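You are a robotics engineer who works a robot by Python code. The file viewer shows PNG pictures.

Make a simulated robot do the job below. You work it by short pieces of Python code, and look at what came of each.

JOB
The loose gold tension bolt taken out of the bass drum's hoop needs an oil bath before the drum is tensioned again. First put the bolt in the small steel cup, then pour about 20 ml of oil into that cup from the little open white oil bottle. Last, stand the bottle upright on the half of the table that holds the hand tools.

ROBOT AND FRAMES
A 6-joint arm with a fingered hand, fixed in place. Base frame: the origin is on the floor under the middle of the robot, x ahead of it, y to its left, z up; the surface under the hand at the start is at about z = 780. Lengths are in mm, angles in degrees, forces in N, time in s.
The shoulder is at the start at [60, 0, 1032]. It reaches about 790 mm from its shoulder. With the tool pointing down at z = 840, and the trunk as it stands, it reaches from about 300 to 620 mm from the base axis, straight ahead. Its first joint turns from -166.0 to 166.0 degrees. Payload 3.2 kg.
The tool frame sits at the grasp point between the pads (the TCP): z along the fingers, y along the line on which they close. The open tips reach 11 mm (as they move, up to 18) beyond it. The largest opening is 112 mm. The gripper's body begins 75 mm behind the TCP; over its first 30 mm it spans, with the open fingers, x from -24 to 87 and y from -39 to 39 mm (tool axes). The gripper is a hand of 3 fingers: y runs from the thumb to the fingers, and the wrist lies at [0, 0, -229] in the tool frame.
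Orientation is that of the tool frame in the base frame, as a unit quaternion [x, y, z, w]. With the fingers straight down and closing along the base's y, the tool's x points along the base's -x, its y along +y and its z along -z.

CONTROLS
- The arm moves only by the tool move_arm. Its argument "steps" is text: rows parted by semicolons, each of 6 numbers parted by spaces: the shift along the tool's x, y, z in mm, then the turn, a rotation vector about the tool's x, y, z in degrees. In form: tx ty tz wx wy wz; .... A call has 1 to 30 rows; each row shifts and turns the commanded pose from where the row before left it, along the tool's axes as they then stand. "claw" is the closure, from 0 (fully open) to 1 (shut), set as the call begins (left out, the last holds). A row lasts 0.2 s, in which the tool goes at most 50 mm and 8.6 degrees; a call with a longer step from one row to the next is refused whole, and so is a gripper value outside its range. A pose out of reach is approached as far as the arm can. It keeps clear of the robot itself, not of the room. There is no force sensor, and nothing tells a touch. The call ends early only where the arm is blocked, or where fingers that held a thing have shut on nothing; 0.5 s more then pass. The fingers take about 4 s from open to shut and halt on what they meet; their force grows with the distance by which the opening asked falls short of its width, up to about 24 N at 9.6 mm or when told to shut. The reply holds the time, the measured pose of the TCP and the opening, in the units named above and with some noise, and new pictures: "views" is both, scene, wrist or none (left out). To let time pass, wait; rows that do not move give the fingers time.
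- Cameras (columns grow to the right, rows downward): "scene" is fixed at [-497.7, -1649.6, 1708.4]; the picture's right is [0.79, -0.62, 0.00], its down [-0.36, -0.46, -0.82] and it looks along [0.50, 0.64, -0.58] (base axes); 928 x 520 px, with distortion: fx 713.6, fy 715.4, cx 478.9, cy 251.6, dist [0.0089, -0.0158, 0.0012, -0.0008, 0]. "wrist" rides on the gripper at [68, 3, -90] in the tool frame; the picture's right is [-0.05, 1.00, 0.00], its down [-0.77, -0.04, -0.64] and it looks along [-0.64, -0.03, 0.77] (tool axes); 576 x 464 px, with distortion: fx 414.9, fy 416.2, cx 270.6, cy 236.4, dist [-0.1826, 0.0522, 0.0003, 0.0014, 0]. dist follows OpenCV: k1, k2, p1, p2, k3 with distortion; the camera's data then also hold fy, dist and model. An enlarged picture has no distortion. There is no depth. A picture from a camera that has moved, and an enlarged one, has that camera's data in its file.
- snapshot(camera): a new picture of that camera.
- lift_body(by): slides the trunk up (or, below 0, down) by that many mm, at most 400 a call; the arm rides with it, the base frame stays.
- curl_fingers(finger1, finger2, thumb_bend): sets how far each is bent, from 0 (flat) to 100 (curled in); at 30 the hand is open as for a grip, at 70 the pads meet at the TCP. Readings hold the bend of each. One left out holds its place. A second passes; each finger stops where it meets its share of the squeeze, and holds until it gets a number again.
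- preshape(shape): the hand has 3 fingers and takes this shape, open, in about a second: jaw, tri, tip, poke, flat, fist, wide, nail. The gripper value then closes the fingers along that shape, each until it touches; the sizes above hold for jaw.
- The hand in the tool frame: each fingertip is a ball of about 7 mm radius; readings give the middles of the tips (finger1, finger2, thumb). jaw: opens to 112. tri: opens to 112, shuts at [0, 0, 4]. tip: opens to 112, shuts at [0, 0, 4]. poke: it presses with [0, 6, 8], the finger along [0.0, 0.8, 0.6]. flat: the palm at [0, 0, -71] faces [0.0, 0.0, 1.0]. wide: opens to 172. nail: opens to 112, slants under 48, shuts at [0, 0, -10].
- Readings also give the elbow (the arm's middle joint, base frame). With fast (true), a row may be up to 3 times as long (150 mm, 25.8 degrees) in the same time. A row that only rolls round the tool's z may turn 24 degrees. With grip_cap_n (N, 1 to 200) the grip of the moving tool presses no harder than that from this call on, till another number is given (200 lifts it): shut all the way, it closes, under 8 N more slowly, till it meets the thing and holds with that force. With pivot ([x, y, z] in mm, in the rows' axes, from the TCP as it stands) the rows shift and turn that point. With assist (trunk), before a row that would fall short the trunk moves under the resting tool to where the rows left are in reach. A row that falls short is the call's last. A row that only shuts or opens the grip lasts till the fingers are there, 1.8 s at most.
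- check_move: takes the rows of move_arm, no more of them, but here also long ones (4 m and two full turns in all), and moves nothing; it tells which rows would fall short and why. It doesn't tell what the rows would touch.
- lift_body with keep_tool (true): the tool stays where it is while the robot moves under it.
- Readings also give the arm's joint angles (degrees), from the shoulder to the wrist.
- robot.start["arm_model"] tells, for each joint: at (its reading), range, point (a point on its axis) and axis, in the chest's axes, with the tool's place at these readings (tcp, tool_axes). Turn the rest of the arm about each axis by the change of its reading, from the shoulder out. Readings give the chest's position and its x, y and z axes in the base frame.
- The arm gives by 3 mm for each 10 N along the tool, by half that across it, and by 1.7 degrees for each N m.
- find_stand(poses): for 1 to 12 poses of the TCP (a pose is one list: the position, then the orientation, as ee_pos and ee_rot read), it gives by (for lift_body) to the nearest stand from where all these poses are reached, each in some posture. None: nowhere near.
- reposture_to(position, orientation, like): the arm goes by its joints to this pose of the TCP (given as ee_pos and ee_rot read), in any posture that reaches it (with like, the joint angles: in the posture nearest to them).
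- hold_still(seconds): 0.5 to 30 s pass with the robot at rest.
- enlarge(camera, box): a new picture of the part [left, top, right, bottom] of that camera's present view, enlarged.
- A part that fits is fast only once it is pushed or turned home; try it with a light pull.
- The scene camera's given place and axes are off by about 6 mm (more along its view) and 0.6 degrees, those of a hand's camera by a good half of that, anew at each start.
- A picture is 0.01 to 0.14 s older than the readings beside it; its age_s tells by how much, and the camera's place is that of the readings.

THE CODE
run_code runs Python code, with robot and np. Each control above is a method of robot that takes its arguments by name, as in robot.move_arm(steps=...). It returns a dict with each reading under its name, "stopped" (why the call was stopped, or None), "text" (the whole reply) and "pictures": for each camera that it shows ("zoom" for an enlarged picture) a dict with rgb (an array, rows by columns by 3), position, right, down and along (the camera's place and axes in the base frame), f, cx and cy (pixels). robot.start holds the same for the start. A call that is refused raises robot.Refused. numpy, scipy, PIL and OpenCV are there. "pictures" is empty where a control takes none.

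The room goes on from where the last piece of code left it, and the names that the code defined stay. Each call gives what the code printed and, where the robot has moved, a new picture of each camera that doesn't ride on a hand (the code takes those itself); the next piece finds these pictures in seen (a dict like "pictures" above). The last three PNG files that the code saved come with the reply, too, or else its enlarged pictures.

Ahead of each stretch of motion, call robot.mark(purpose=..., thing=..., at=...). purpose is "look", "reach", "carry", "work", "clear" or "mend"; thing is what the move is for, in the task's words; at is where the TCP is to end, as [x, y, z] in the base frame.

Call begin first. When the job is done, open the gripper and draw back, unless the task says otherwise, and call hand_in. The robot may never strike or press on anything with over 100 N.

Request:
begin()

```text
The code runs in /workdir/runs/start0.
t: 0.0
ee_pos: [237.7, -244.1, 1074.6]
ee_rot: [-0.001, 1.0, -0.002, 0.0]
opening: 112.2
shape: jaw
bend: [30.0, 30.0, 30.0]
fingertips: [[10.7, 61.9, 4.9], [-10.0, 61.8, 5.1], [-0.8, -62.5, 3.4]]
joint angles: [54.1, 1.2, 0.0, 101.1, -152.4, -92.8, 63.5]
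elbow: [80.4, -34.4, 1327.6]
trunk travel left (down, up): [-515.0, 75.0]
chest position: [0.5, -0.6, 1031.9]
chest axes: [[1.0, 0.0002, 0.0001], [-0.0002, 1.0, 0.0], [-0.0001, 0.0, 1.0]]
at 0 s; pictures: scene
```

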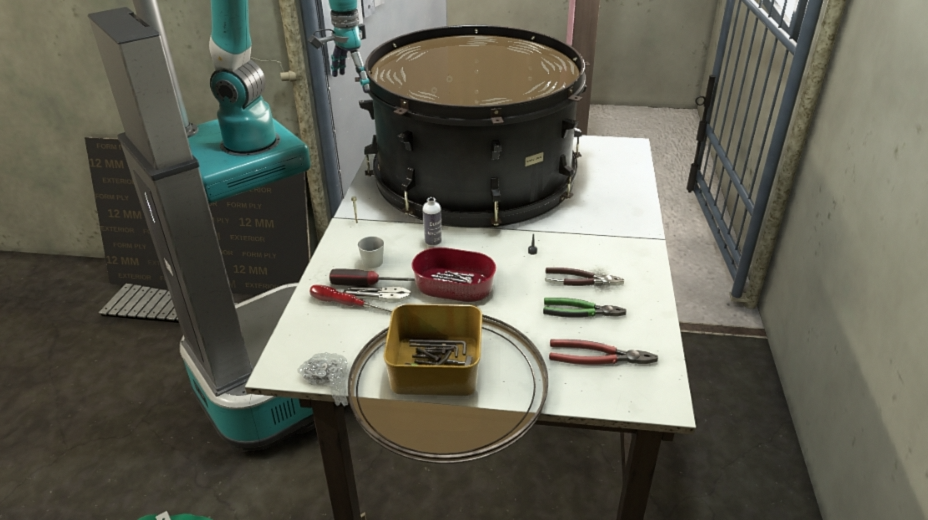

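```python
print({k:v for k,v in robot.start.items() if k not in('pictures',)})
for k,p in robot.start['pictures'].items():
    print(k,{a:b for a,b in p.items() if a!='rgb'})
from PIL import Image
r=robot.enlarge(camera='scene',box=[320,180,480,300])
Image.fromarray(r['pictures']['zoom']['rgb']).save('a.png')
print({a:b for a,b in r['pictures']['zoom'].items() if a!='rgb'}, r['pictures']['zoom']['rgb'].shape)
r=robot.snapshot(camera='wrist')
Image.fromarray(r['pictures']['wrist']['rgb']).save('b.png')
print({a:b for a,b in r['pictures']['wrist'].items() if a!='rgb'})
```

```text
{'stopped': None, 'text': 't: 0.0\nee_pos: [237.7, -244.1, 1074.6]\nee_rot: [-0.001, 1.0, -0.002, 0.0]\nopening: 112.2\nshape: jaw\nbend: [30.0, 30.0, 30.0]\nfingertips: [[10.7, 61.9, 4.9], [-10.0, 61.8, 5.1], [-0.8, -62.5, 3.4]]\njoint angles: [54.1, 1.2, 0.0, 101.1, -152.4, -92.8, 63.5]\nelbow: [80.4, -34.4, 1327.6]\ntrunk travel left (down, up): [-515.0, 75.0]\nchest position: [0.5, -0.6, 1031.9]\nchest axes: [[1.0, 0.0002, 0.0001], [-0.0002, 1.0, 0.0], [-0.0001, 0.0, 1.0]]', 't': 0.0, 'ee_pos': [237.7, -244.1, 1074.6], 'ee_rot': [-0.001, 1.0, -0.002, 0.0], 'opening': 112.2, 'shape': 'jaw', 'bend': [30.0, 30.0, 30.0], 'fingertips': [[10.7, 61.9, 4.9], [-10.0, 61.8, 5.1], [-0.8, -62.5, 3.4]], 'joint angles': [54.1, 1.2, 0.0, 101.1, -152.4, -92.8, 63.5], 'elbow': [80.4, -34.4, 1327.6], 'trunk travel left (down, up)': [-515.0, 75.0], 'chest position': [0.5, -0.6, 1031.9], 'chest axes': [[1.0, 0.0002, 0.0001], [-0.0002, 1.0, 0.0], [-0.0001, 0.0, 1.0]], 'arm_model': {'at': [54.12, 1.19, 0.0, 101.13, -152.36, -92.75, 63.53], 'range': [[-164.0, 164.0], [-84.0, 118.0], [0.0, 0.0], [2.0, 147.0], [-164.0, 164.0], [-164.0, 164.0], [-172.0, 172.0]], 'point': [[60.0, 0.0, -152.2], [60.1, 0.0, 0.1], [61.1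, -1.5, 88.8], [83.5, -32.5, 295.1], [135.6, -104.5, 310.3], [237.4, -245.1, 272.4], [237.3, -245.2, 202.4]], 'axis': [[-0.0001, 0.0, -1.0], [0.8102, 0.5861, 0.0], [0.0, 0.0, 0.0], [0.8102, 0.5861, 0.0], [0.5726, -0.7915, -0.2134], [-0.3854, -0.7761, -0.4992], [-0.0003, -0.0011, -1.0]], 'slides': [False, False, False, False, False, False, False], 'tcp': [237.3, -245.4, 43.7], 'tool_axes': [[-1.0, -0.0009, 0.0003], [-0.0009, 1.0, -0.0011], [-0.0003, -0.0011, -1.0]]}}
scene {'position': array([ -497.7, -1649.6,  1708.4]), 'right': array([ 0.7865, -0.6176,  0.    ]), 'down': array([-0.3577, -0.4555, -0.8152]), 'along': array([ 0.5035,  0.6412, -0.5792]), 'f': 713.6, 'cx': 478.9, 'cy': 251.6, 'fy': 715.4, 'dist': array([ 0.0089, -0.0158,  0.0012, -0.0008,  0.    ]), 'model': 'radial', 'age_s': 0.033}
wrist {'position': array([ 169.6, -242.3, 1165.3]), 'right': array([ 0.0455,  0.999 , -0.0024]), 'down': array([ 0.7706, -0.0335,  0.6365]), 'along': array([ 0.6357, -0.0308, -0.7713]), 'f': 414.9, 'cx': 270.6, 'cy': 236.4, 'fy': 416.2, 'dist': array([-0.1826,  0.0522,  0.0003,  0.0014,  0.    ]), 'model': 'radial', 'age_s': 0.044}
{'position': array([ -497.7, -1649.6,  1708.4]), 'right': array([ 0.7865, -0.6176,  0.    ]), 'down': array([-0.3577, -0.4555, -0.8152]), 'along': array([ 0.5035,  0.6412, -0.5792]), 'f': 3090.0, 'cx': 805.3, 'cy': 309.3, 'age_s': 0.033} (518, 928, 3)
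{'position': array([ 169.6, -242.3, 1165.3]), 'right': array([ 0.0455,  0.999 , -0.0024]), 'down': array([ 0.7706, -0.0335,  0.6365]), 'along': array([ 0.6357, -0.0308, -0.7713]), 'f': 414.9, 'cx': 270.6, 'cy': 236.4, 'fy': 416.2, 'dist': array([-0.1826,  0.0522,  0.0003,  0.0014,  0.    ]), 'model': 'radial', 'age_s': 0.044}
at 0 s; pictures: a.png, b.png
```

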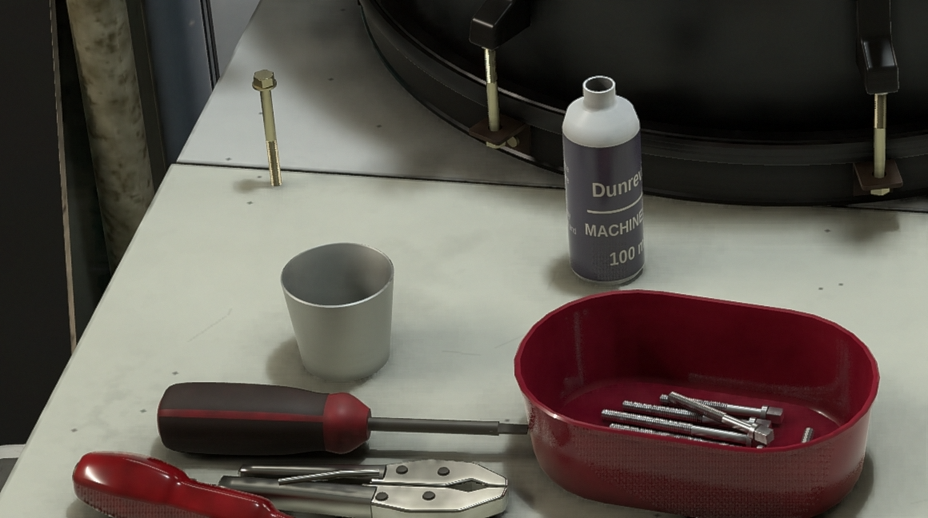

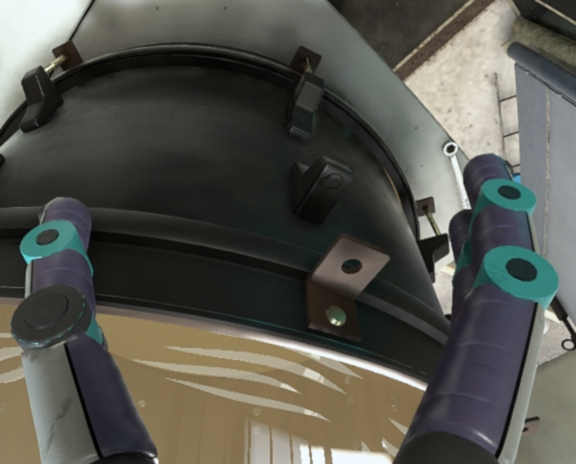

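```python
import cv2
from scipy.spatial.transform import Rotation as R
Z={}
def zoom(name,box,cam='scene'):
    r=robot.enlarge(camera=cam,box=box); p=r['pictures']['zoom']; Z[name]=p
    Image.fromarray(p['rgb']).save(name+'.png'); print(name,p['f'],p['cx'],p['cy'],p['rgb'].shape); return p
def ray(p,u,v):
    if 'dist' in p and p['dist'] is not None:
        K=np.array([[p['f'],0,p['cx']],[0,p.get('fy',p['f']),p['cy']],[0,0,1]])
        x,y=cv2.undistortPointsIter(np.array([[[u,v]]],float),K,np.array(p['dist']),None,None,(3,100,1e-9))[0,0]
    else: x,y=(u-p['cx'])/p['f'],(v-p['cy'])/p['f']
    d=p['along']+x*p['right']+y*p['down']; return np.array(p['position']),d/np.linalg.norm(d)
def onz(p,u,v,z):
    o,d=ray(p,u,v); return o+d*(z-o[2])/d[2]
def proj(p,X):
    X=np.atleast_2d(X)-p['position']; c=np.stack([X@p['right'],X@p['down'],X@p['along']],1)
    K=np.array([[p['f'],0,p['cx']],[0,p.get('fy',p['f']),p['cy']],[0,0,1]])
    return cv2.projectPoints(c,np.zeros(3),np.zeros(3),K,np.array(p.get('dist',np.zeros(5)),float))[0][:,0]
zoom('bolt',[325,190,389,230]);zoom('cup',[335,228,407,272]);zoom('bot',[390,190,480,250])
```

```text
bolt 9282.9 2048.4 799.2 (518, 928, 3)
cup 8419.8 1736.3 278.3 (518, 928, 3)
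bot 6180.0 844.1 532.0 (518, 928, 3)
at 0 s; pictures: bolt.png, cup.png, bot.png
```

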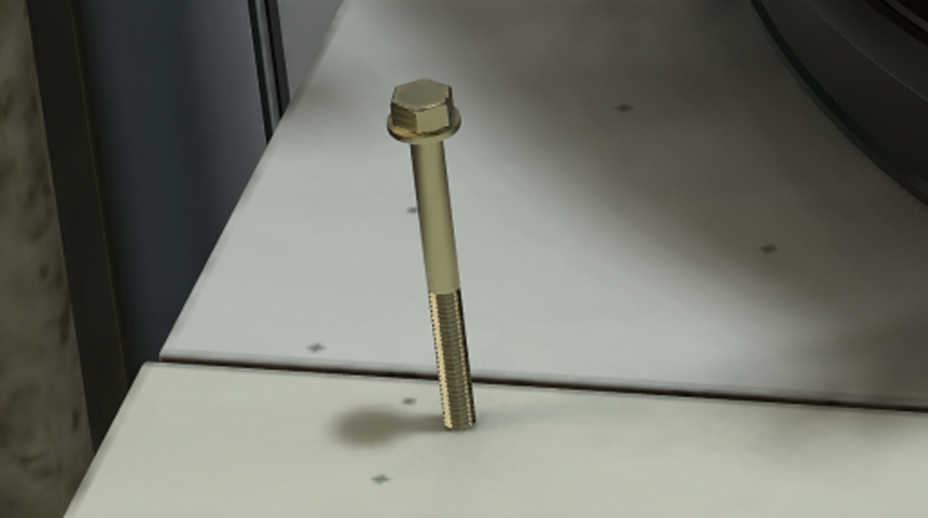

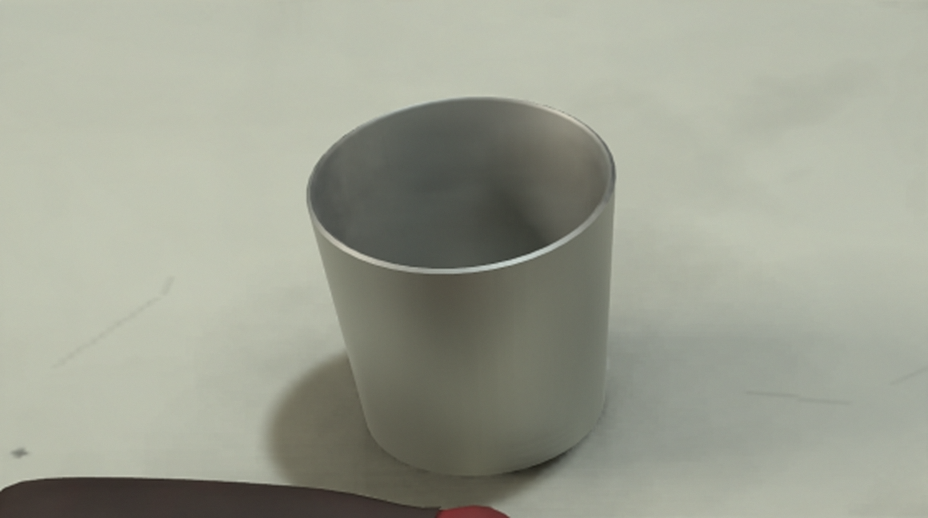

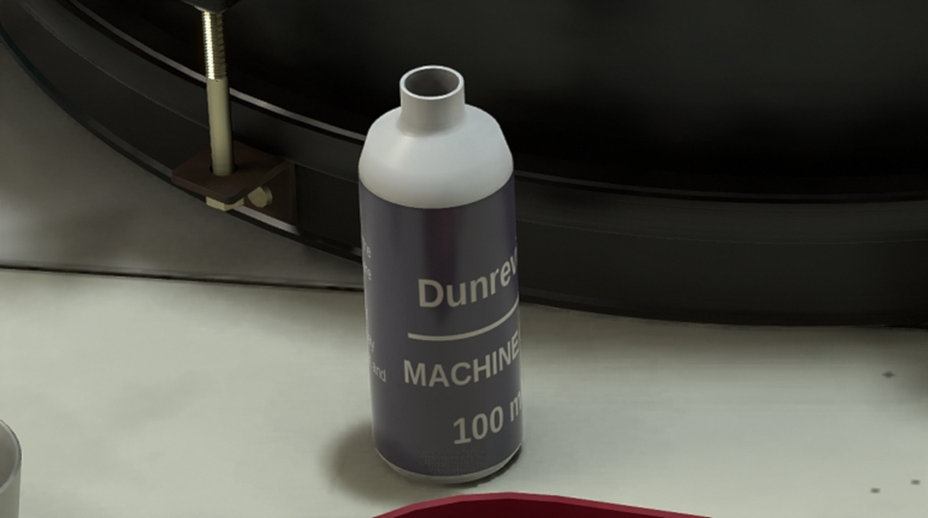

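```python
S=robot.start['pictures']['scene']
def height(p,u,v,xy):
    o,d=ray(p,u,v); t=((np.array(xy[:2])-o[:2])@d[:2])/(d[:2]@d[:2]); return o+t*d
b=onz(Z['bolt'],459,424,780);print('bolt',b,height(Z['bolt'],421,94,b),height(Z['bolt'],424,126,b))
dist=(b-S['position'])@S['along'];print('scale',dist/9282.9, 'shank',32*dist/9282.9,'flange',74*dist/9282.9,'head',62*dist/9282.9)
c=onz(Z['cup'],486,405,780);print('cup',c,height(Z['cup'],461,184,c))
dist=(c-S['position'])@S['along'];print('bottom',243*dist/8419.8,'top',310*(dist-30)/8419.8)
o=onz(Z['bot'],448,443,780);print('bot',o,height(Z['bot'],432,82,o),height(Z['bot'],436,166,o),height(Z['bot'],433,118,o))
dist=(o-S['position'])@S['along'];print('dia',151*dist/6180,'neck',64*(dist-60)/6180)
for n,uv in dict(FL=(246,388),FR=(695,428),BR=(648,138),seamL=(333,217),seamR=(665,239),cap=(533,251)).items(): print(n,onz(S,*uv,780))
# top view
def topview(p,z,x0=-300,x1=900,y0=-1400,y1=100,s=0.8):
    xs=np.arange(x1,x0,-1/s);ys=np.arange(y1,y0,-1/s)
    X,Y=np.meshgrid(xs,ys,indexing='ij');P=np.stack([X.ravel(),Y.ravel(),np.full(X.size,z)],1)
    uv=proj(p,P).reshape(*X.shape,2).astype(np.float32)
    im=cv2.remap(p['rgb'],uv[...,0],uv[...,1],cv2.INTER_LINEAR)
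    for x in range(int(np.ceil(x0/100)*100),x1,100):
        r=int((x1-x)*s);cv2.line(im,(0,r),(im.shape[1],r),(0,160,255),1);cv2.putText(im,str(x),(2,r-2),0,.4,(255,255,0),1)
    for y in range(int(np.ceil(y0/100)*100),y1,100):
        r=int((y1-y)*s);cv2.line(im,(r,0),(r,im.shape[0]),(0,160,255),1);cv2.putText(im,str(y),(r+2,12),0,.4,(255,255,0),1)
    return im
Image.fromarray(topview(S,780)).save('top.png')
zoom('wide',[230,0,620,240])
```

```text
bolt [ 153.74196588 -348.81419158  780.        ] [ 153.90225064 -348.89448793  850.29730011] [ 153.77958389 -348.83303228  843.64285614]
scale 0.18311025328075287 shank 5.859528104984092 flange 13.55015874277571 head 11.352835703406678
cup [ 100.85063568 -509.9410041   780.        ] [ 100.62264779 -509.82132269  830.17180093]
bottom 45.30669091854949 top 56.69411989628256
bot [ 252.01167504 -525.06216821  780.        ] [ 252.06998469 -525.10104671  891.46232463] [ 252.11580158 -525.13160166  866.31548033] [ 251.93824869 -525.01322294  880.75055271]
dia 39.97988312050444 neck 16.323756801283693
FL [-270.86858069 -693.99046489  780.        ]
FR [  280.26055476 -1242.219988     780.        ]
BR [1044.20515212 -478.56109283  780.        ]
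seamL [ 121.72998704 -291.76091741  780.        ]
seamR [ 677.59049742 -847.1229366   780.        ]
cap [ 406.51000074 -695.12767997  780.        ]
wide 1544.5 580.0 543.4 (518, 928, 3)
at 0 s; pictures: top.png, wide.png
```

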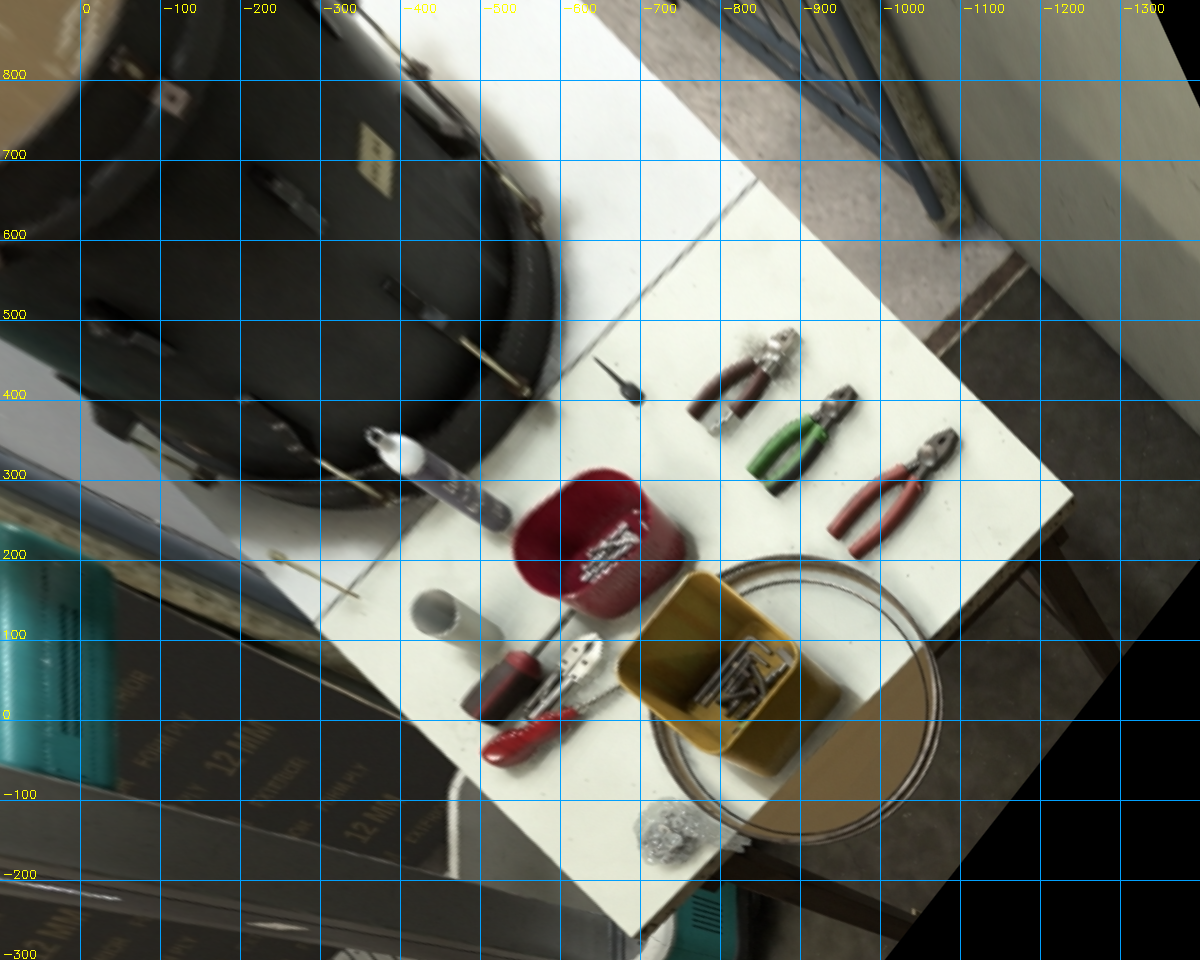

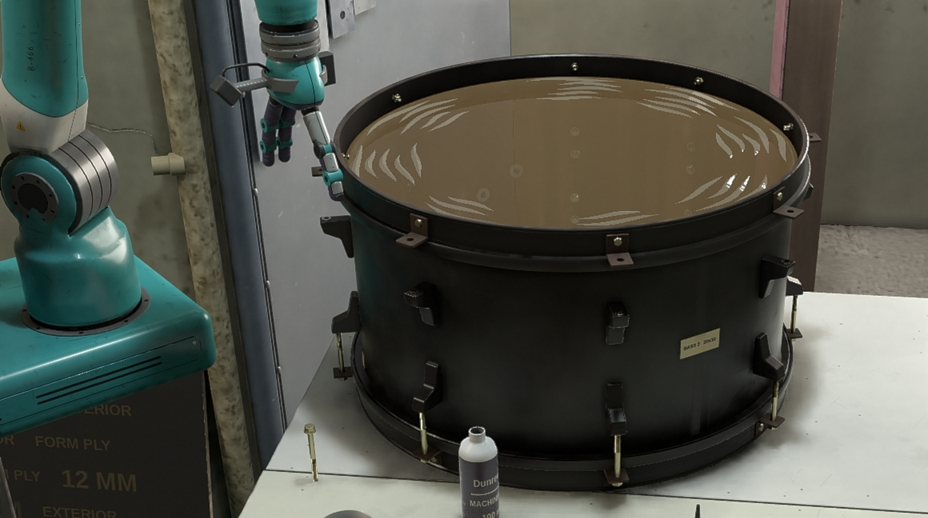

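```python
def pose(r): return np.array(r['ee_pos'],float),R.from_quat(r['ee_rot']).as_matrix()
P0,R0=pose(robot.start)
tips=np.array(robot.start['fingertips'])@R0.T+P0
p=zoom('hand',[290,10,410,100])
im=p['rgb'].copy()
for t,uv in zip(tips,proj(p,tips)):
    rr=7*p['f']/((t-p['position'])@p['along']); cv2.circle(im,tuple(int(round(a)) for a in uv),int(rr),(255,0,0),1);print(uv,rr)
Image.fromarray(im).save('hand.png')
W0=robot.snapshot(camera='wrist')['pictures']['wrist']
im=cv2.resize(W0['rgb'],None,fx=2,fy=2,interpolation=cv2.INTER_CUBIC)
for t,uv in zip(tips,proj(W0,tips)):
    rr=7*W0['f']/((t-W0['position'])@W0['along']); cv2.circle(im,tuple(int(round(2*a+.5)) for a in uv),int(2*rr),(255,0,0),1);print(uv,rr)
Image.fromarray(im).save('w.png')
pts=[(335,140),(360,183),(420,214),(520,229),(620,226),(720,211),(790,176),(809,140),(780,101),(700,68),(580,53),(470,62),(390,84)]
from scipy.optimize import least_squares
p=Z['wide']
for z in (1060,1080,1100):
    Q=np.array([onz(p,*q,z)[:2] for q in pts]); f=least_squares(lambda c:np.linalg.norm(Q-c[:2],axis=1)-c[2],[500,-300,260]);print(z,f.x)
pts=[(356,400),(385,440),(440,470),(540,491),(660,484),(730,457),(775,420)]
Q=np.array([onz(p,*q,780)[:2] for q in pts]); f=least_squares(lambda c:np.linalg.norm(Q-c[:2],axis=1)-c[2],[500,-300,260]);print(f.x)
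```

```text
hand 4120.0 1207.1 1391.4 (518, 928, 3)
[380.1330612  391.51876381] 17.20997091388463
[425.14995149 380.11767654] 17.10280771218711
[562.86758312 475.47621949] 18.01615658445809
[497.10967935 168.22997662] 26.77072783767654
[478.0981686  226.46073369] 23.844272928673494
[ 67.05147278 221.69731649] 24.561408175616574
1060 [ 567.73302979 -273.66967562  277.11603402]
1080 [ 534.8695803  -316.11046282  268.56834637]
1100 [ 502.00613083 -358.55125007  260.02065871]
[ 523.05461824 -332.26787629  263.62221837]
at 0 s; pictures: hand.png, w.png
```

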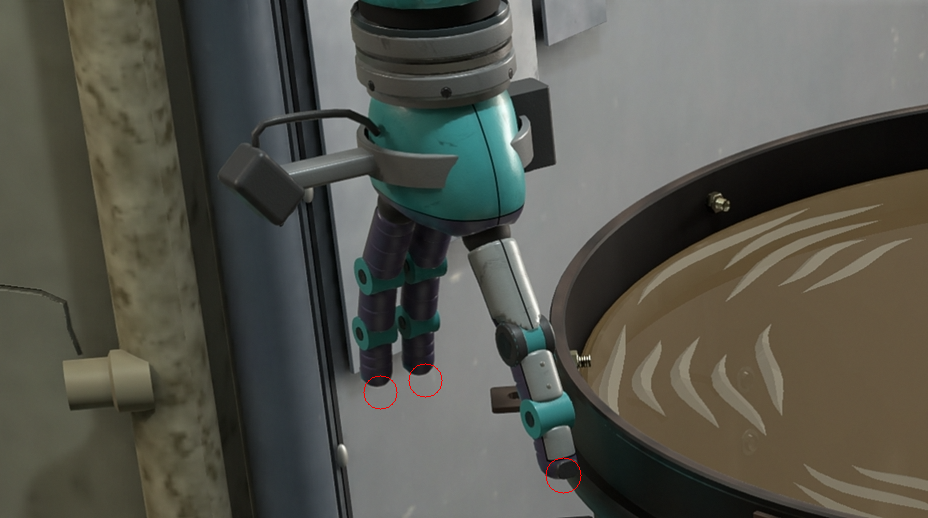

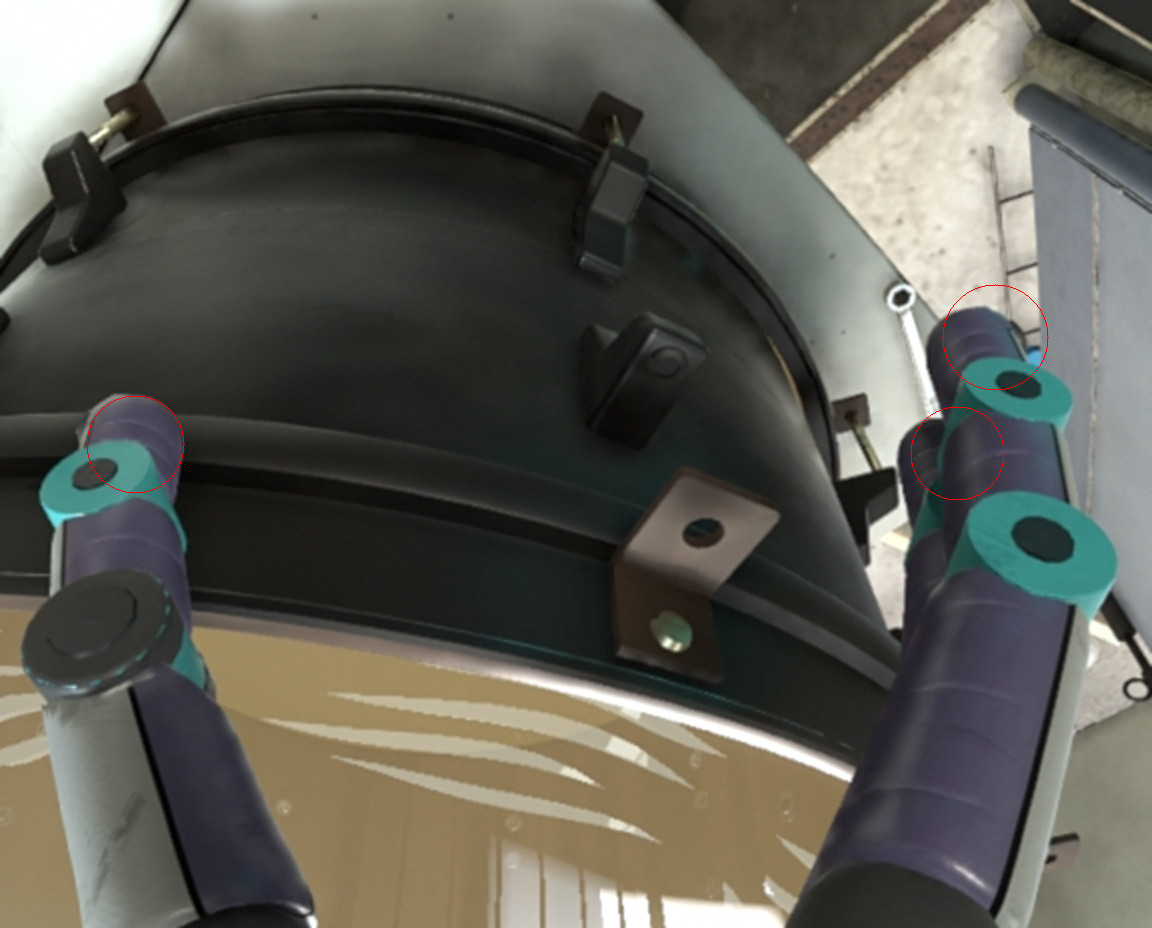

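```python
AM=robot.start['arm_model'];AT=np.array(AM['at']);IDX=[0,1,3,4,5,6];RNG=np.array(AM['range'])
def fk(q,cz=1031.9,full=False):
    T=np.eye(4);pts=[]
    for i in IDX:
        a=np.array(AM['axis'][i]);a/=np.linalg.norm(a);p=np.array(AM['point'][i])
        pts.append(T[:3,:3]@p+T[:3,3]+[0,0,cz])
        Ri=R.from_rotvec(a*np.radians(q[i]-AT[i])).as_matrix();Ti=np.eye(4);Ti[:3,:3]=Ri;Ti[:3,3]=p-Ri@p;T=T@Ti
    P=T[:3,:3]@np.array(AM['tcp'])+T[:3,3]+[0,0,cz];Rm=T[:3,:3]@np.array(AM['tool_axes']).T
    return (P,Rm,pts) if full else (P,Rm)
def ik(P,Rm,q0,cz=1031.9):
    q=np.array(q0,float)
    def res(x):
        q[IDX]=x;p,r=fk(q,cz);return np.r_[p-P,200*R.from_matrix(r.T@Rm).as_rotvec()]
    f=least_squares(res,q[IDX].copy(),method='lm');q[IDX]=f.x;return q.copy(),np.linalg.norm(f.fun)
def allik(P,Rm,cz=1031.9):
    out=[]
    for a in (-150,-60,30,120):
        for b in (-90,90):
            q,e=ik(P,Rm,[70,30,0,100,a,b,0],cz);q=(q+180)%360-180
            if e<.5 and not any(np.abs(q-o).max()<1 for o in out): out.append(q)
    return out
def ori(az,pitch,roll=0):
    # tool z at azimuth az, pitched down by pitch; x (camera) on the upper/outer side
    a,p=np.radians([az,pitch]);h=np.array([np.cos(a),np.sin(a),0]);u=np.array([0,0,1.])
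    z=np.cos(p)*h-np.sin(p)*u;x=np.sin(p)*h+np.cos(p)*u
    return np.stack([x,np.cross(z,x),z],1)@R.from_rotvec([0,0,np.radians(roll)]).as_matrix()
np.set_printoptions(precision=1,suppress=True,linewidth=150)
def Rax(ax,deg): ax=np.array(ax,float);return R.from_rotvec(ax/np.linalg.norm(ax)*np.radians(deg)).as_matrix()
def hd(az): return np.array([np.cos(np.radians(az)),np.sin(np.radians(az)),0])
def tilt(az,th): return Rax(np.cross([0,0,1],hd(az)),th)
for cz in (1100,1032,900,800):
  print('cz',cz)
  for n,P,Rm in [('bolt',[148,-359,848],ori(-80,90)),('cup',[90,-515,845],ori(-60,65)),('bot0',[246,-535,850],ori(-62,5)),('bot20',[246,-535,850],ori(-62,20)),('bot40',[246,-535,850],ori(-62,40)),
     ('pour',[135,-510,845],tilt(-170,80)@ori(-125,10))]:
    print(n,[q for q in allik(np.array(P,float),Rm,cz) if q[3]>0 and abs(q[0]-70)<60])
```

```text
cz 1100
bolt [array([  76.2,   42.3,    0. ,  111.5, -172.3,  -30.3,  -78.5]), array([ 76.2,  42.2,   0. , 111.6,  -7.7,  30.3,  86.1])]
cup [array([  92.4,   53.3,    0. ,   92.6, -127.8,  -20.9, -160.1]), array([92.4, 53.3,  0. , 92.7, 41.6, 20.9,  9.3])]
bot0 [array([  76.7,   77.8,    0. ,   99.3,  135. ,   98.8, -119.5]), array([ 76.7,  77.9,   0. ,  99.3,  15.5, -98.8, 121. ])]
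bot20 [array([  76.2,   67.4,    0. ,  104.7,  144.5,   73.4, -108.3]), array([ 76.2,  67.4,   0. , 104.7,   5.4, -73.4, 112.6])]
bot40 [array([ 74.7,  57.9,   0. , 101. , 151.2,  34.4, -89.6]), array([ 74.7,  57.9,   0. , 101. , -11.1, -34.4, 108. ])]
pour [array([ 84.2,  52.8,   0. , 112.1, 159.4,  34. ,  -8.4]), array([  84.2,   52.8,    0. ,  112.1,   -3.2,  -34. , -171. ])]
cz 1032
bolt [array([  76.2,   32. ,    0. ,  111. , -168.9,  -43. ,  -75.1]), array([ 76.2,  32. ,   0. , 111.1, -11.1,  43. ,  82.6])]
cup [array([  92.4,   44. ,    0. ,   93.3, -139.9,  -28.7, -143. ]), array([92.4, 44. ,  0. , 93.4, 25.5, 28.7, 22.5])]
bot0 [array([  76.7,   65. ,    0. ,  109.1,  136.5,   94.9, -117. ]), array([ 76.7,  65. ,   0. , 109.1,  13.7, -94.9, 120.1])]
bot20 [array([  76.2,   54.9,    0. ,  111.5,  145.8,   66.8, -104.3]), array([ 76.2,  54.9,   0. , 111.5,   2.3, -66.8, 112.2])]
bot40 [array([ 74.7,  46.8,   0. , 104.4, 147.3,  26.2, -80.6]), array([ 74.7,  46.8,   0. , 104.4, -19.4, -26.2, 112.6])]
pour [array([ 84.2,  40.9,   0. , 115. , 157.3,  23.9,  -0.5]), array([  84.2,   40.9,    0. ,  115. ,  -10.6,  -23.9, -168.4])]
cz 900
bolt [array([  76.2,   18. ,    0. ,  100.3, -159.8,  -72.6,  -66.1]), array([ 76.2,  18. ,   0. , 100.4, -20.2,  72.6,  73.6])]
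cup [array([  92.4,   31.1,    0. ,   84.7, -147.5,  -51.6, -120.2]), array([92.4, 31.1,  0. , 84.8,  5.4, 51.5, 32.7])]
bot0 [array([  76.7,   40.7,    0. ,  118.5,  142.3,   76.6, -105.8]), array([ 76.7,  40.7,   0. , 118.5,   5.4, -76.6, 117.3])]
bot20 [array([ 76.2,  32.5,   0. , 115.2, 146.8,  45.5, -89.9]), array([ 76.2,  32.5,   0. , 115.2,  -9.5, -45.6, 113.8])]
bot40 [array([ 74.7,  29.2,   0. , 101.4,  87. ,  11.2, -10.9]), array([ 74.8,  29.2,   0. , 101.4, -87.4, -11.2, 174.7])]
pour [array([  84.2,   22. ,    0. ,  110.8, -116.7,   -7.6,  -69.4]), array([ 84.2,  22. ,   0. , 110.8,  59.4,   7.6, 106.8])]
cz 800
bolt [array([  76.2,   14.4,    0. ,   83.3, -149.7,  -98.9,  -55.9]), array([ 76.2,  14.3,   0. ,  83.4, -30.3,  98.9,  63.5])]
cup [array([  92.4,   27.9,    0. ,   68. , -144.4,  -74.7, -105.8]), array([92.4, 27.9,  0. , 68.1, -6.2, 74.6, 32.5])]
bot0 [array([ 76.7,  24.8,   0. , 117. , 145.2,  56.4, -92.9]), array([ 76.7,  24.8,   0. , 117. ,  -4.7, -56.5, 117.1])]
bot20 [array([ 76.2,  19.7,   0. , 109.5, 136.8,  26.3, -67.3]), array([ 76.2,  19.7,   0. , 109.5, -29.8, -26.3, 126. ])]
bot40 [array([74.7, 21.3,  0. , 90.6, 21.9, 24.4, 49.1]), array([  74.8,   21.3,    0. ,   90.6, -145.8,  -24.4, -118.5])]
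pour [array([  84.2,   13.7,    0. ,   99.2, -158.5,  -27.5,  -16.5]), array([ 84.2,  13.7,   0. ,  99.2,   7.5,  27.5, 149.6])]
at 0 s; pictures: none, as the robot has not moved
```

```python
from scipy.interpolate import CubicSpline, PchipInterpolator
from scipy.spatial.transform import RotationSpline, Slerp
CMD=[P0.copy(),R0.copy()]; LAST=robot.start
def resample(Ps,Rs,vl=25,va=7.5,ramp=2.5):
    Ps=np.array(Ps);Rr=R.from_matrix(np.array(Rs))
    dl=np.linalg.norm(np.diff(Ps,axis=0),axis=1);da=np.degrees((Rr[:-1].inv()*Rr[1:]).magnitude())
    s=np.r_[0,np.cumsum(np.maximum(((dl/vl)**4+(da/va)**4)**.25,1e-9))];L=s[-1]
    rp=min(ramp,np.sqrt(L*ramp));n=max(1,int(np.ceil(L+rp if L>=ramp else 2*rp)))
    t=np.linspace(0,n,2001);v=np.minimum(1,np.minimum(t,n-t)/rp);c=np.r_[0,np.cumsum((v[1:]+v[:-1])/2)];c=c/c[-1]*L
    sk=np.clip(np.interp(np.arange(1,n+1),t,c),0,L)
    return [(np.array([np.interp(k,s,Ps[:,i]) for i in range(3)]),Slerp(s,Rr)(k).as_matrix()) for k in sk]
def path(wps,vl=25,va=7.5,ramp=2.5,start=None):
    w=[tuple(CMD) if start is None else start]+[(np.array(a,float),b) for a,b in wps]
    Ps=np.array([a for a,b in w]);Rr=R.from_matrix(np.array([b for a,b in w]))
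    dl=np.linalg.norm(np.diff(Ps,axis=0),axis=1);da=np.degrees((Rr[:-1].inv()*Rr[1:]).magnitude())
    s=np.r_[0,np.cumsum(np.hypot(dl/vl,da/va))];u=np.linspace(0,s[-1],300)
    return resample(PchipInterpolator(s,Ps)(u),RotationSpline(s,Rr)(u).as_matrix(),vl,va,ramp)
def torows(ps,start=None):
    P,Rm=CMD if start is None else start;out=[]
    for p,r in ps:
        out.append(' '.join('%.3f'%a for a in np.r_[Rm.T@(p-P),np.degrees(R.from_matrix(Rm.T@r).as_rotvec())]));P,Rm=p,r
    return '; '.join(out)
DR=np.array([518,-338.])
def spheres(P,Rm,op,pts=None):
    h=op/2+7
    L=[([10,h,4],8),([-10,h,4],8),([0,-h,4],8),([10,max(h,35),-35],11),([-10,max(h,35),-35],11),([0,-max(h,35),-35],12),([0,0,-95],39),([-25,0,-105],22),([74,3,-96],24),([0,0,-140],38),([0,0,-180],50),([0,0,-229],55)]
    out=[(P+Rm@np.array(a,float),r) for a,r in L]
    if pts is not None: out+=[(pts[3]*(1-k)+pts[4]*k,55) for k in (0,.33,.66)]
    return out
def drumclear(sp):
    return min(np.hypot(max(0,np.linalg.norm(c[:2]-DR)-292),max(0,c[2]-1090))-r for c,r in sp)
def audit(ps,op=112,q=None,every=1,cz=None):
    q=np.array(LAST['joint angles'] if q is None else q,float);cz=LAST['chest position'][2] if cz is None else cz
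    for i,(p,r) in enumerate(ps):
        q2,e=ik(p,r,q,cz);pts=fk(q2,cz,True)[2]
        if i%every==0 or i==len(ps)-1: print(i,p,q2[IDX],'dq %.0f e %.1f drum %.0f'%(np.abs(q2-q).max(),e,drumclear(spheres(p,r,op,pts))),'wrist',pts[4])
        q=q2
    return q
def go(ps,views='none',**kw):
    global LAST
    for i in range(0,len(ps),30):
        ch=ps[i:i+30];r=robot.move_arm(steps=torows(ch),views=views if i+30>=len(ps) else 'none',**kw)
        CMD[0],CMD[1]=ch[-1][0].copy(),ch[-1][1].copy();LAST=r
        P,Rm=pose(r);print('t',r['t'],'stop',r['stopped'],'pos',P,'err',P-CMD[0],np.degrees(R.from_matrix(CMD[1].T@Rm).as_rotvec()),'open',r['opening'],'q',r['joint angles'],'cz',r['chest position'][2])
        if r['stopped']: print(r['text']);break
    return r
Rb=ori(-45,78);head=np.array([148,-359,846.]);pre=head-65*Rb[:,2]
mid=Slerp([0,1],R.from_matrix([R0,Rb]))(0.5).as_matrix()
ps1=path([([158,-305,1010],mid),(pre,Rb)])
q=audit(ps1,70,every=2)
print(robot.check_move(steps=torows(ps1))['text'])
# later stages, model only
ps2=path([(head,Rb)],start=ps1[-1]);q=audit(ps2,35,q,5)
ps3=path([([140,-380,915],Rb),([95,-510,920],ori(-45,70)),([88,-513,846],ori(-45,55))],start=ps2[-1]);q=audit(ps3,10,q,3)
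ps4=path([([100,-480,900],ori(-45,45)),([205,-478,865],ori(-55,12)),([246,-535,850],ori(-55,12))],start=ps3[-1]);q=audit(ps4,70,q,2)
```

```text
0 [ 235.4 -245.6 1073.6] [  54.3    0.9  102.  -153.   -91.8   61.6] dq 2 e 0.0 drum -8 wrist [ 235.6 -244.  1302.3]
2 [ 217.7 -256.7 1065.3] [  57.6    0.3  104.4 -155.3  -88.2   46. ] dq 10 e 0.0 drum -6 wrist [ 219.2 -250.4 1293.9]
4 [ 196.7 -270.6 1052.7] [  61.8   -0.1  107.7 -158.2  -82.7   25.6] dq 10 e 0.0 drum -0 wrist [ 198.4 -257.8 1281.1]
6 [ 178.8 -283.8 1038.5] [  65.8    0.   110.8 -160.7  -76.5    5.1] dq 10 e 0.0 drum 8 wrist [ 179.1 -264.7 1266.4]
8 [ 165.  -296.1 1022.8] [  69.4    0.8  113.6 -162.5  -70.   -15.4] dq 10 e 0.0 drum 15 wrist [ 162.4 -271.4 1250.1]
10 [ 156.4 -307.6 1005.9] [  72.2    2.3  115.9 -163.6  -63.4  -35.4] dq 10 e 0.0 drum 20 wrist [ 149.4 -278.  1232.6]
12 [ 150.  -318.4  987.1] [  74.8    4.4  117.9 -163.7  -56.9  -55.8] dq 10 e 0.0 drum 25 wrist [ 137.6 -285.2 1213. ]
14 [ 144.6 -328.5  966.1] [  77.3    7.3  119.6 -162.9  -50.7  -76.7] dq 11 e 0.0 drum 32 wrist [ 126.1 -293.3 1191.4]
16 [ 140.6 -337.8  943.4] [  79.6   10.9  120.6 -161.   -44.9  -98.1] dq 11 e 0.0 drum 39 wrist [ 115.7 -302.2 1167.9]
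18 [ 138.6 -346.2  919.7] [  81.4   15.1  121.  -158.2  -40.1 -119. ] dq 10 e 0.0 drum 37 wrist [ 107.5 -311.8 1143.6]
20 [ 138.4 -349.4  909.6] [  81.9   17.   121.  -156.9  -38.4 -127.6] dq 2 e 0.0 drum 32 wrist [ 104.9 -315.9 1133.3]
every row is in reach
fingertips at the last pose, as now bent (base frame): [[102.0, -401.0, 907.0], [88.0, -388.0, 903.0], [183.0, -306.0, 906.0]]
0 [ 139.  -350.   905.9] [  81.8   17.6  121.1 -156.9  -37.5 -128. ] dq 1 e 0.0 drum 32 wrist [ 105.4 -316.5 1129.7]
5 [ 148. -359.  846.] [  80.5   27.9  121.6 -154.6  -25.2 -136.3] dq 1 e 0.0 drum 24 wrist [ 114.4 -325.5 1069.7]
0 [ 147.8 -359.3  850.7] [  80.6   27.1  121.4 -155.1  -26.2 -135.3] dq 1 e 0.0 drum 25 wrist [ 114.3 -325.8 1074.5]
3 [ 142.5 -373.4  908.9] [  81.8   20.9  114.9 -157.   -40.9 -125.8] dq 6 e 0.0 drum 33 wrist [ 109.1 -340.  1132.7]
6 [ 121.  -438.5  918.5] [  86.6   29.3   98.2 -153.9  -50.3 -127.1] dq 6 e 0.0 drum 73 wrist [  83.9 -401.4 1141.1]
9 [  97.8 -505.5  919.9] [  91.6   39.1   81.2 -147.4  -56.5 -132. ] dq 5 e 0.0 drum 121 wrist [  47.6 -455.4 1137.4]
12 [  88.3 -512.9  864.7] [  97.7   43.1   93.6 -119.2  -38.5 -174. ] dq 14 e 0.0 drum 136 wrist [   2.  -426.7 1058.2]
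14 [  88. -513.  846.] [  98.8   45.5   95.6 -109.1  -36.9 -186.1] dq 3 e 0.0 drum 137 wrist [  -4.8 -420.4 1033.4]
0 [  88.1 -510.6  850.3] [  99.    44.6   96.6 -107.8  -37.1 -187.4] dq 1 e 0.0 drum 124 wrist [  -5.9 -416.7 1036.4]
2 [  91.9 -491.2  882.7] [ 100.5   37.9  104.3  -99.4  -39.5 -194.9] dq 5 e 0.0 drum 114 wrist [ -11.8 -388.7 1058.9]
4 [ 112.2 -479.3  897.6] [ 101.5   35.7  115.3  -69.5  -46.9 -220.4] dq 19 e 0.0 drum 90 wrist [ -10.8 -349.3 1040. ]
6 [ 147.2 -478.4  886.1] [  97.8   42.   123.3  -36.6  -64.4 -240. ] dq 15 e 0.0 drum 56 wrist [  16.  -319.4  985.1]
8 [ 188.2 -478.   871.1] [  90.3   51.7  125.7  -11.4  -86.9 -243.2] dq 12 e 0.0 drum 17 wrist [  58.3 -299.1  929.4]
10 [ 226.2 -497.4  857.4] [  83.    57.6  119.3   -1.4  -90.5 -241.7] dq 5 e 0.0 drum -8 wrist [  98.2 -313.4  902.6]
12 [ 243.8 -530.7  850.8] [  80.9   60.1  109.9   -3.8  -81.8 -241.9] dq 4 e 0.0 drum -9 wrist [ 115.4 -347.5  898.3]
13 [ 246. -535.  850.] [  80.7   60.6  108.6   -4.1  -80.8 -241.9] dq 1 e 0.0 drum -9 wrist [ 117.6 -351.8  897.6]
at 0 s; pictures: scene
```

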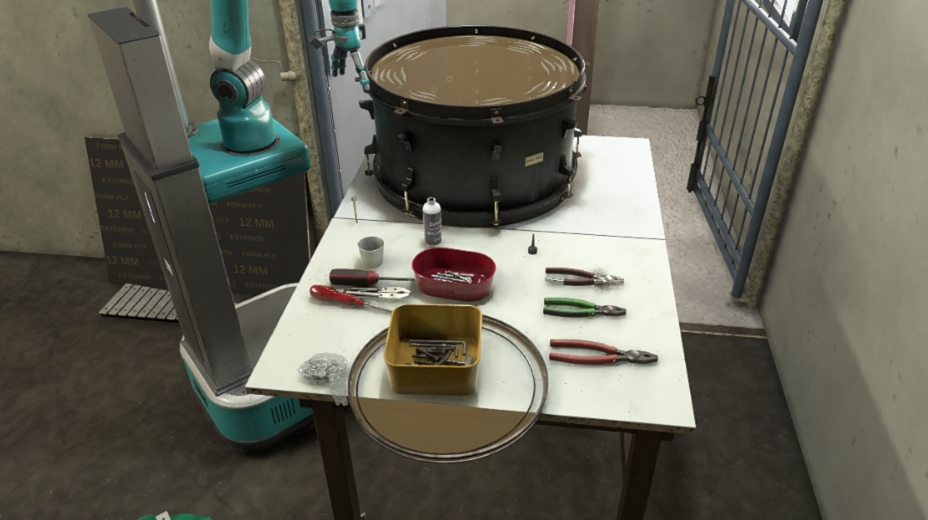

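```python
Rb=ori(45,78);pre=head-65*Rb[:,2]
mid=Rax([0,1,0],-2)@Slerp([0,1],R.from_matrix([R0,Rb]))(0.45).as_matrix()
ps1=path([([150,-305,1015],mid),(pre,Rb)])
q=audit(ps1,80,every=2)
print(robot.check_move(steps=torows(ps1))['text'])
ps2=path([(head,Rb)],start=ps1[-1]);q=audit(ps2,35,q,5)
ps3=path([([135,-385,915],Rb),([92,-510,915],ori(0,68)),([85,-518,846],ori(-10,58))],start=ps2[-1]);q=audit(ps3,10,q,3)
ps4=path([([80,-495,900],ori(-20,48)),([205,-478,865],ori(-55,12)),([246,-535,850],ori(-55,12))],start=ps3[-1]);q=audit(ps4,70,q,2)
ps5=path([([230,-530,930],ori(-58,12)),([90,-520,920],ori(-90,28,-35)),([60,-525,860],ori(-100,42,-95))],start=ps4[-1]);q=audit(ps5,40,q,2)
```

```text
0 [ 235.  -245.5 1073.6] [  54.5    1.   101.8 -152.6  -92.1   64.2] dq 1 e 0.0 drum -8 wrist [ 235.1 -245.2 1302.3]
2 [ 214.1 -256.4 1065.2] [  59.5    1.6  103.  -152.3  -91.3   69. ] dq 3 e 0.0 drum 11 wrist [ 214.1 -261.3 1293.8]
4 [ 189.  -270.3 1052.9] [  65.7    3.   104.  -151.8  -89.9   75.3] dq 3 e 0.0 drum 15 wrist [ 187.3 -281.8 1281.3]
6 [ 168.  -284.1 1039.1] [  71.1    5.4  104.3 -151.4  -88.2   82.5] dq 4 e 0.0 drum 21 wrist [ 163.2 -301.7 1267.1]
8 [ 153.9 -297.6 1023.9] [  75.1    8.5  103.9 -151.1  -86.3   91.2] dq 5 e 0.0 drum 24 wrist [ 145.2 -320.5 1251.3]
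10 [ 148.3 -310.7 1007.7] [  77.4   12.1  102.9 -150.7  -84.3  101.6] dq 5 e 0.0 drum 23 wrist [ 135.4 -337.8 1234.5]
12 [ 144.8 -323.3  990.2] [  79.1   15.7  101.9 -150.5  -81.9  112.5] dq 5 e 0.0 drum 25 wrist [ 127.9 -353.6 1216.2]
14 [ 142.  -335.5  971.2] [  80.6   19.5  100.9 -150.4  -79.3  123.4] dq 5 e 0.0 drum 28 wrist [ 121.1 -368.1 1196.6]
16 [ 140.  -347.3  951. ] [  81.8   23.3   99.9 -150.2  -76.3  134.3] dq 5 e 0.0 drum 30 wrist [ 114.9 -381.3 1175.7]
18 [ 138.8 -358.8  929.5] [  82.9   27.1   98.9 -150.1  -73.1  145.1] dq 5 e 0.0 drum 35 wrist [ 109.3 -393.1 1153.6]
20 [ 138.4 -367.4  911.9] [  83.6   30.1   98.2 -149.9  -70.2  153.4] dq 3 e 0.0 drum 25 wrist [ 105.4 -401.2 1135.7]
21 [ 138.4 -368.6  909.6] [  83.6   30.5   98.1 -149.9  -69.9  154.4] dq 1 e 0.0 drum 24 wrist [ 104.9 -402.2 1133.3]
every row is in reach
fingertips at the last pose, as now bent (base frame): [[189.0, -405.0, 907.0], [175.0, -419.0, 903.0], [94.0, -324.0, 906.0]]
0 [ 139.  -368.   905.9] [  83.6   30.8   98.5 -150.1  -69.   154.1] dq 1 e 0.0 drum 24 wrist [ 105.5 -401.7 1129.7]
5 [ 148. -359.  846.] [  82.1   36.6  103.7 -152.2  -55.7  148.3] dq 1 e 0.0 drum 15 wrist [ 114.5 -392.7 1069.7]
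0 [ 147.3 -360.1  850.8] [  82.2   36.1  103.3 -152.1  -56.8  148.8] dq 1 e 0.0 drum 16 wrist [ 113.9 -393.8 1074.5]
3 [ 138.  -378.4  909.9] [  83.8   32.1   95.  -149.6  -71.7  154.6] dq 6 e 0.0 drum 25 wrist [ 105.1 -412.3 1133.7]
6 [ 116.3 -439.3  915. ] [  88.9   41.3   77.2 -143.8  -81.4  168.7] dq 6 e 0.0 drum 50 wrist [  69.3 -466.4 1137.2]
9 [  99.6 -491.9  915. ] [  93.3   50.3   60.8 -136.2  -88.1  186.2] dq 6 e 0.0 drum 90 wrist [  31.1 -504.4 1132.8]
12 [  87.5 -515.9  888.4] [  98.6   54.6   61.3 -127.4  -80.8  188.1] dq 5 e 0.0 drum 132 wrist [ -16.5 -504.9 1091.7]
15 [  85. -518.  846.] [ 100.7   58.6   65.3 -122.8  -73.2  180.3] dq 1 e 0.0 drum 145 wrist [ -34.3 -497.1 1040. ]
0 [  84.1 -516.3  850.4] [ 101.1   57.6   66.6 -122.1  -72.9  179.8] dq 1 e 0.0 drum 146 wrist [ -36.9 -493.6 1043.1]
2 [  80.4 -503.1  885.1] [ 103.6   50.4   75.9 -116.3  -71.8  177.1] dq 6 e 0.0 drum 142 wrist [ -53.1 -466.7 1067.2]
4 [  84.6 -491.   898.8] [ 106.8   44.6   91.5 -100.7  -65.   163.4] dq 9 e 0.0 drum 129 wrist [ -66.7 -418.8 1054.3]
6 [ 109.6 -485.1  892.2] [106.   43.1 107.1 -74.3 -61.4 140.8] dq 14 e 0.0 drum 98 wrist [ -46.3 -371.1 1014.6]
8 [ 144.8 -481.   882.6] [100.9  45.9 119.1 -42.5 -70.1 122.2] dq 16 e 0.0 drum 60 wrist [  -3.5 -330.5  970.1]
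10 [ 187.  -478.4  870.6] [ 91.2  52.4 124.9 -13.  -87.7 117. ] dq 14 e 0.0 drum 18 wrist [  53.6 -301.2  926.4]
12 [ 225.7 -497.4  857.8] [ 83.   57.4 119.5  -1.4 -90.1 118.2] dq 5 e 0.0 drum -8 wrist [  98.3 -313.2  903.8]
14 [ 243.7 -530.7  850.9] [ 81.   60.1 109.9  -3.8 -81.8 118.1] dq 4 e 0.0 drum -9 wrist [ 115.3 -347.5  898.4]
15 [ 246. -535.  850.] [ 80.7  60.6 108.6  -4.1 -80.8 118.1] dq 1 e 0.0 drum -9 wrist [ 117.6 -351.8  897.6]
0 [ 245.8 -534.8  854.8] [ 80.6  59.6 109.2  -4.1 -80.5 118.1] dq 1 e 0.0 drum -2 wrist [ 117.8 -351.3  902.4]
2 [ 242.3 -533.   892.1] [ 80.8  52.8 113.2  -5.1 -77.4 118.5] dq 4 e 0.0 drum -0 wrist [ 116.5 -347.7  938.7]
4 [ 223.9 -529.1  929.9] [ 81.5  44.4 118.4  -4.5 -72.4 116.6] dq 4 e 0.0 drum 12 wrist [ 110.4 -336.9  980.2]
6 [ 179.8 -525.1  928.2] [ 83.   39.9 123.    0.9 -65.7 105.9] dq 6 e 0.0 drum 45 wrist [  99.3 -322.5  997.3]
8 [ 136.8 -522.2  925.7] [ 84.5  36.5 125.3   6.8 -58.1  92.5] dq 7 e 0.0 drum 76 wrist [  90.2 -315.6 1012. ]
10 [  99.6 -520.3  922. ] [ 85.1  34.3 125.4  15.3 -50.6  74.1] dq 10 e 0.0 drum 84 wrist [  87.3 -315.7 1023.6]
12 [  82.3 -520.1  915.7] [ 84.2  33.8 123.7  23.8 -43.9  51.9] dq 11 e 0.0 drum 79 wrist [  92.5 -322.5 1030.4]
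14 [  71.5 -520.6  903.3] [ 85.1  34.7 121.6  25.1 -38.3  33.6] dq 9 e 0.0 drum 83 wrist [  88.2 -331.2 1030.4]
16 [  64.2 -521.8  887. ] [ 86.1  36.4 119.   25.2 -32.9  16.3] dq 9 e 0.0 drum 83 wrist [  83.3 -341.6 1026.5]
18 [  60.4 -523.8  868.4] [ 85.9  39.  115.9  29.9 -28.9  -3.5] dq 10 e 0.0 drum 80 wrist [  85.3 -353.  1018.4]
20 [  60. -525.  860.] [ 85.3  40.4 114.5  34.4 -28.3 -12.9] dq 2 e 0.0 drum 78 wrist [  89.5 -357.6 1013. ]
at 0 s; pictures: scene
```

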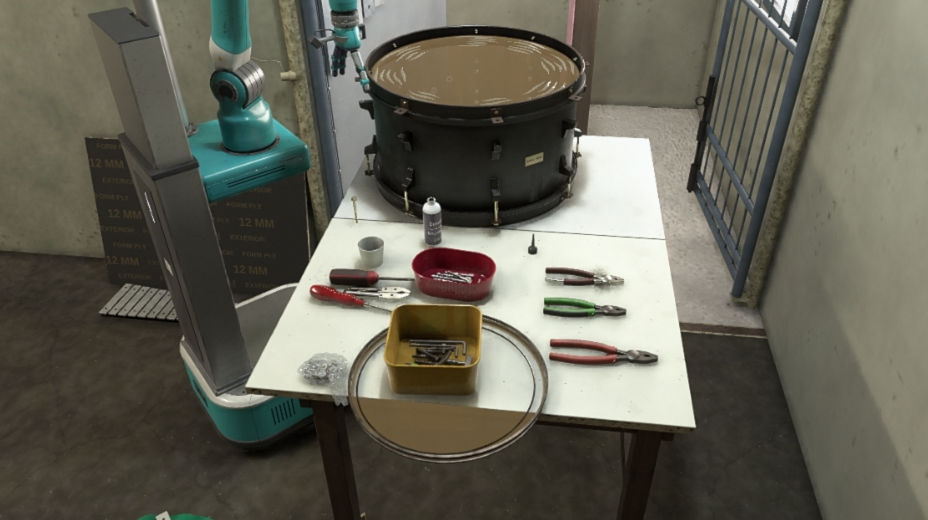

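```python
Rb=ori(55,82);pre=head-65*Rb[:,2]
mid=Rax([0,1,0],-2)@Slerp([0,1],R.from_matrix([R0,Rb]))(0.45).as_matrix()
ps1=path([([155,-303,1015],mid),(pre,Rb)])
q=audit(ps1,80,every=3)
robot.mark(purpose='reach',thing='gold tension bolt',at=head.tolist())
r=go(ps1,views='wrist',claw=0.66)
W1=r['pictures']['wrist'];r1=r
print(r['text'])
def big(p,name,marks=(),k=2):
    im=cv2.resize(p['rgb'],None,fx=k,fy=k,interpolation=cv2.INTER_CUBIC)
    for m in marks:
        for uv in proj(p,m): cv2.circle(im,tuple(int(round(k*(a+.5)-.5)) for a in uv),2,(255,0,0),-1)
    Image.fromarray(im).save(name+'.png')
big(W1,'w1',[head,[148,-359,780]])
```

```text
0 [ 234.9 -245.6 1073.5] [  54.5    1.   101.9 -152.7  -92.    64.2] dq 1 e 0.0 drum -8 wrist [ 234.9 -245.1 1302.2]
3 [ 199.8 -264.6 1057.2] [  62.9    1.9  104.4 -152.8  -89.2   72. ] dq 3 e 0.0 drum 12 wrist [ 198.7 -270.5 1285.8]
6 [ 167.1 -286.9 1034.2] [  71.1    5.1  105.7 -153.   -85.3   82.9] dq 4 e 0.0 drum 20 wrist [ 162.3 -299.4 1262.5]
9 [ 153.2 -308.6 1007.8] [  75.5   10.3  105.  -153.4  -81.    98. ] dq 6 e 0.0 drum 20 wrist [ 144.5 -326.2 1235.6]
12 [ 147.5 -329.2  977.8] [  77.8   16.3  103.7 -154.1  -76.4  115.2] dq 6 e 0.0 drum 22 wrist [ 136.  -350.7 1205.2]
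15 [ 143.9 -349.   944.2] [  79.5   22.7  101.9 -154.7  -71.6  132.7] dq 6 e 0.0 drum 26 wrist [ 129.5 -373.5 1171.1]
18 [ 142.8 -365.2  912.9] [  80.6   28.5  100.  -155.   -67.3  147.6] dq 3 e 0.0 drum 24 wrist [ 125.  -391.2 1139.4]
19 [ 142.8 -366.4  910.4] [  80.7   29.    99.8 -155.   -67.   148.7] dq 1 e 0.0 drum 23 wrist [ 124.7 -392.5 1136.9]
t 4.5 stop None pos [ 143.  -368.4  910.8] err [ 0.2 -2.   0.4] [0.  0.2 0.2] open 38.3 q [80.8, 29.3, 0.0, 99.0, -154.8, -67.8, 149.2] cz 1031.9
t: 4.5
ee_pos: [143.0, -368.4, 910.8]
ee_rot: [0.886, 0.459, 0.063, -0.033]
opening: 38.3
shape: jaw
bend: [57.0, 57.0, 56.0]
fingertips: [[10.0, 24.5, 3.5], [-9.9, 25.2, 4.1], [-0.1, -25.4, 2.7]]
joint angles: [80.8, 29.3, 0.0, 99.0, -154.8, -67.8, 149.2]
elbow: [88.6, -172.4, 1272.8]
joints allow a turn about the tool's z of: [20.0, -320.0]
trunk travel left (down, up): [-515.0, 75.0]
chest position: [0.6, -0.7, 1031.9]
chest axes: [[1.0, 0.0, 0.0], [0.0, 1.0, 0.0001], [0.0, -0.0001, 1.0]]
at 4 s; pictures: scene, w1.png
```

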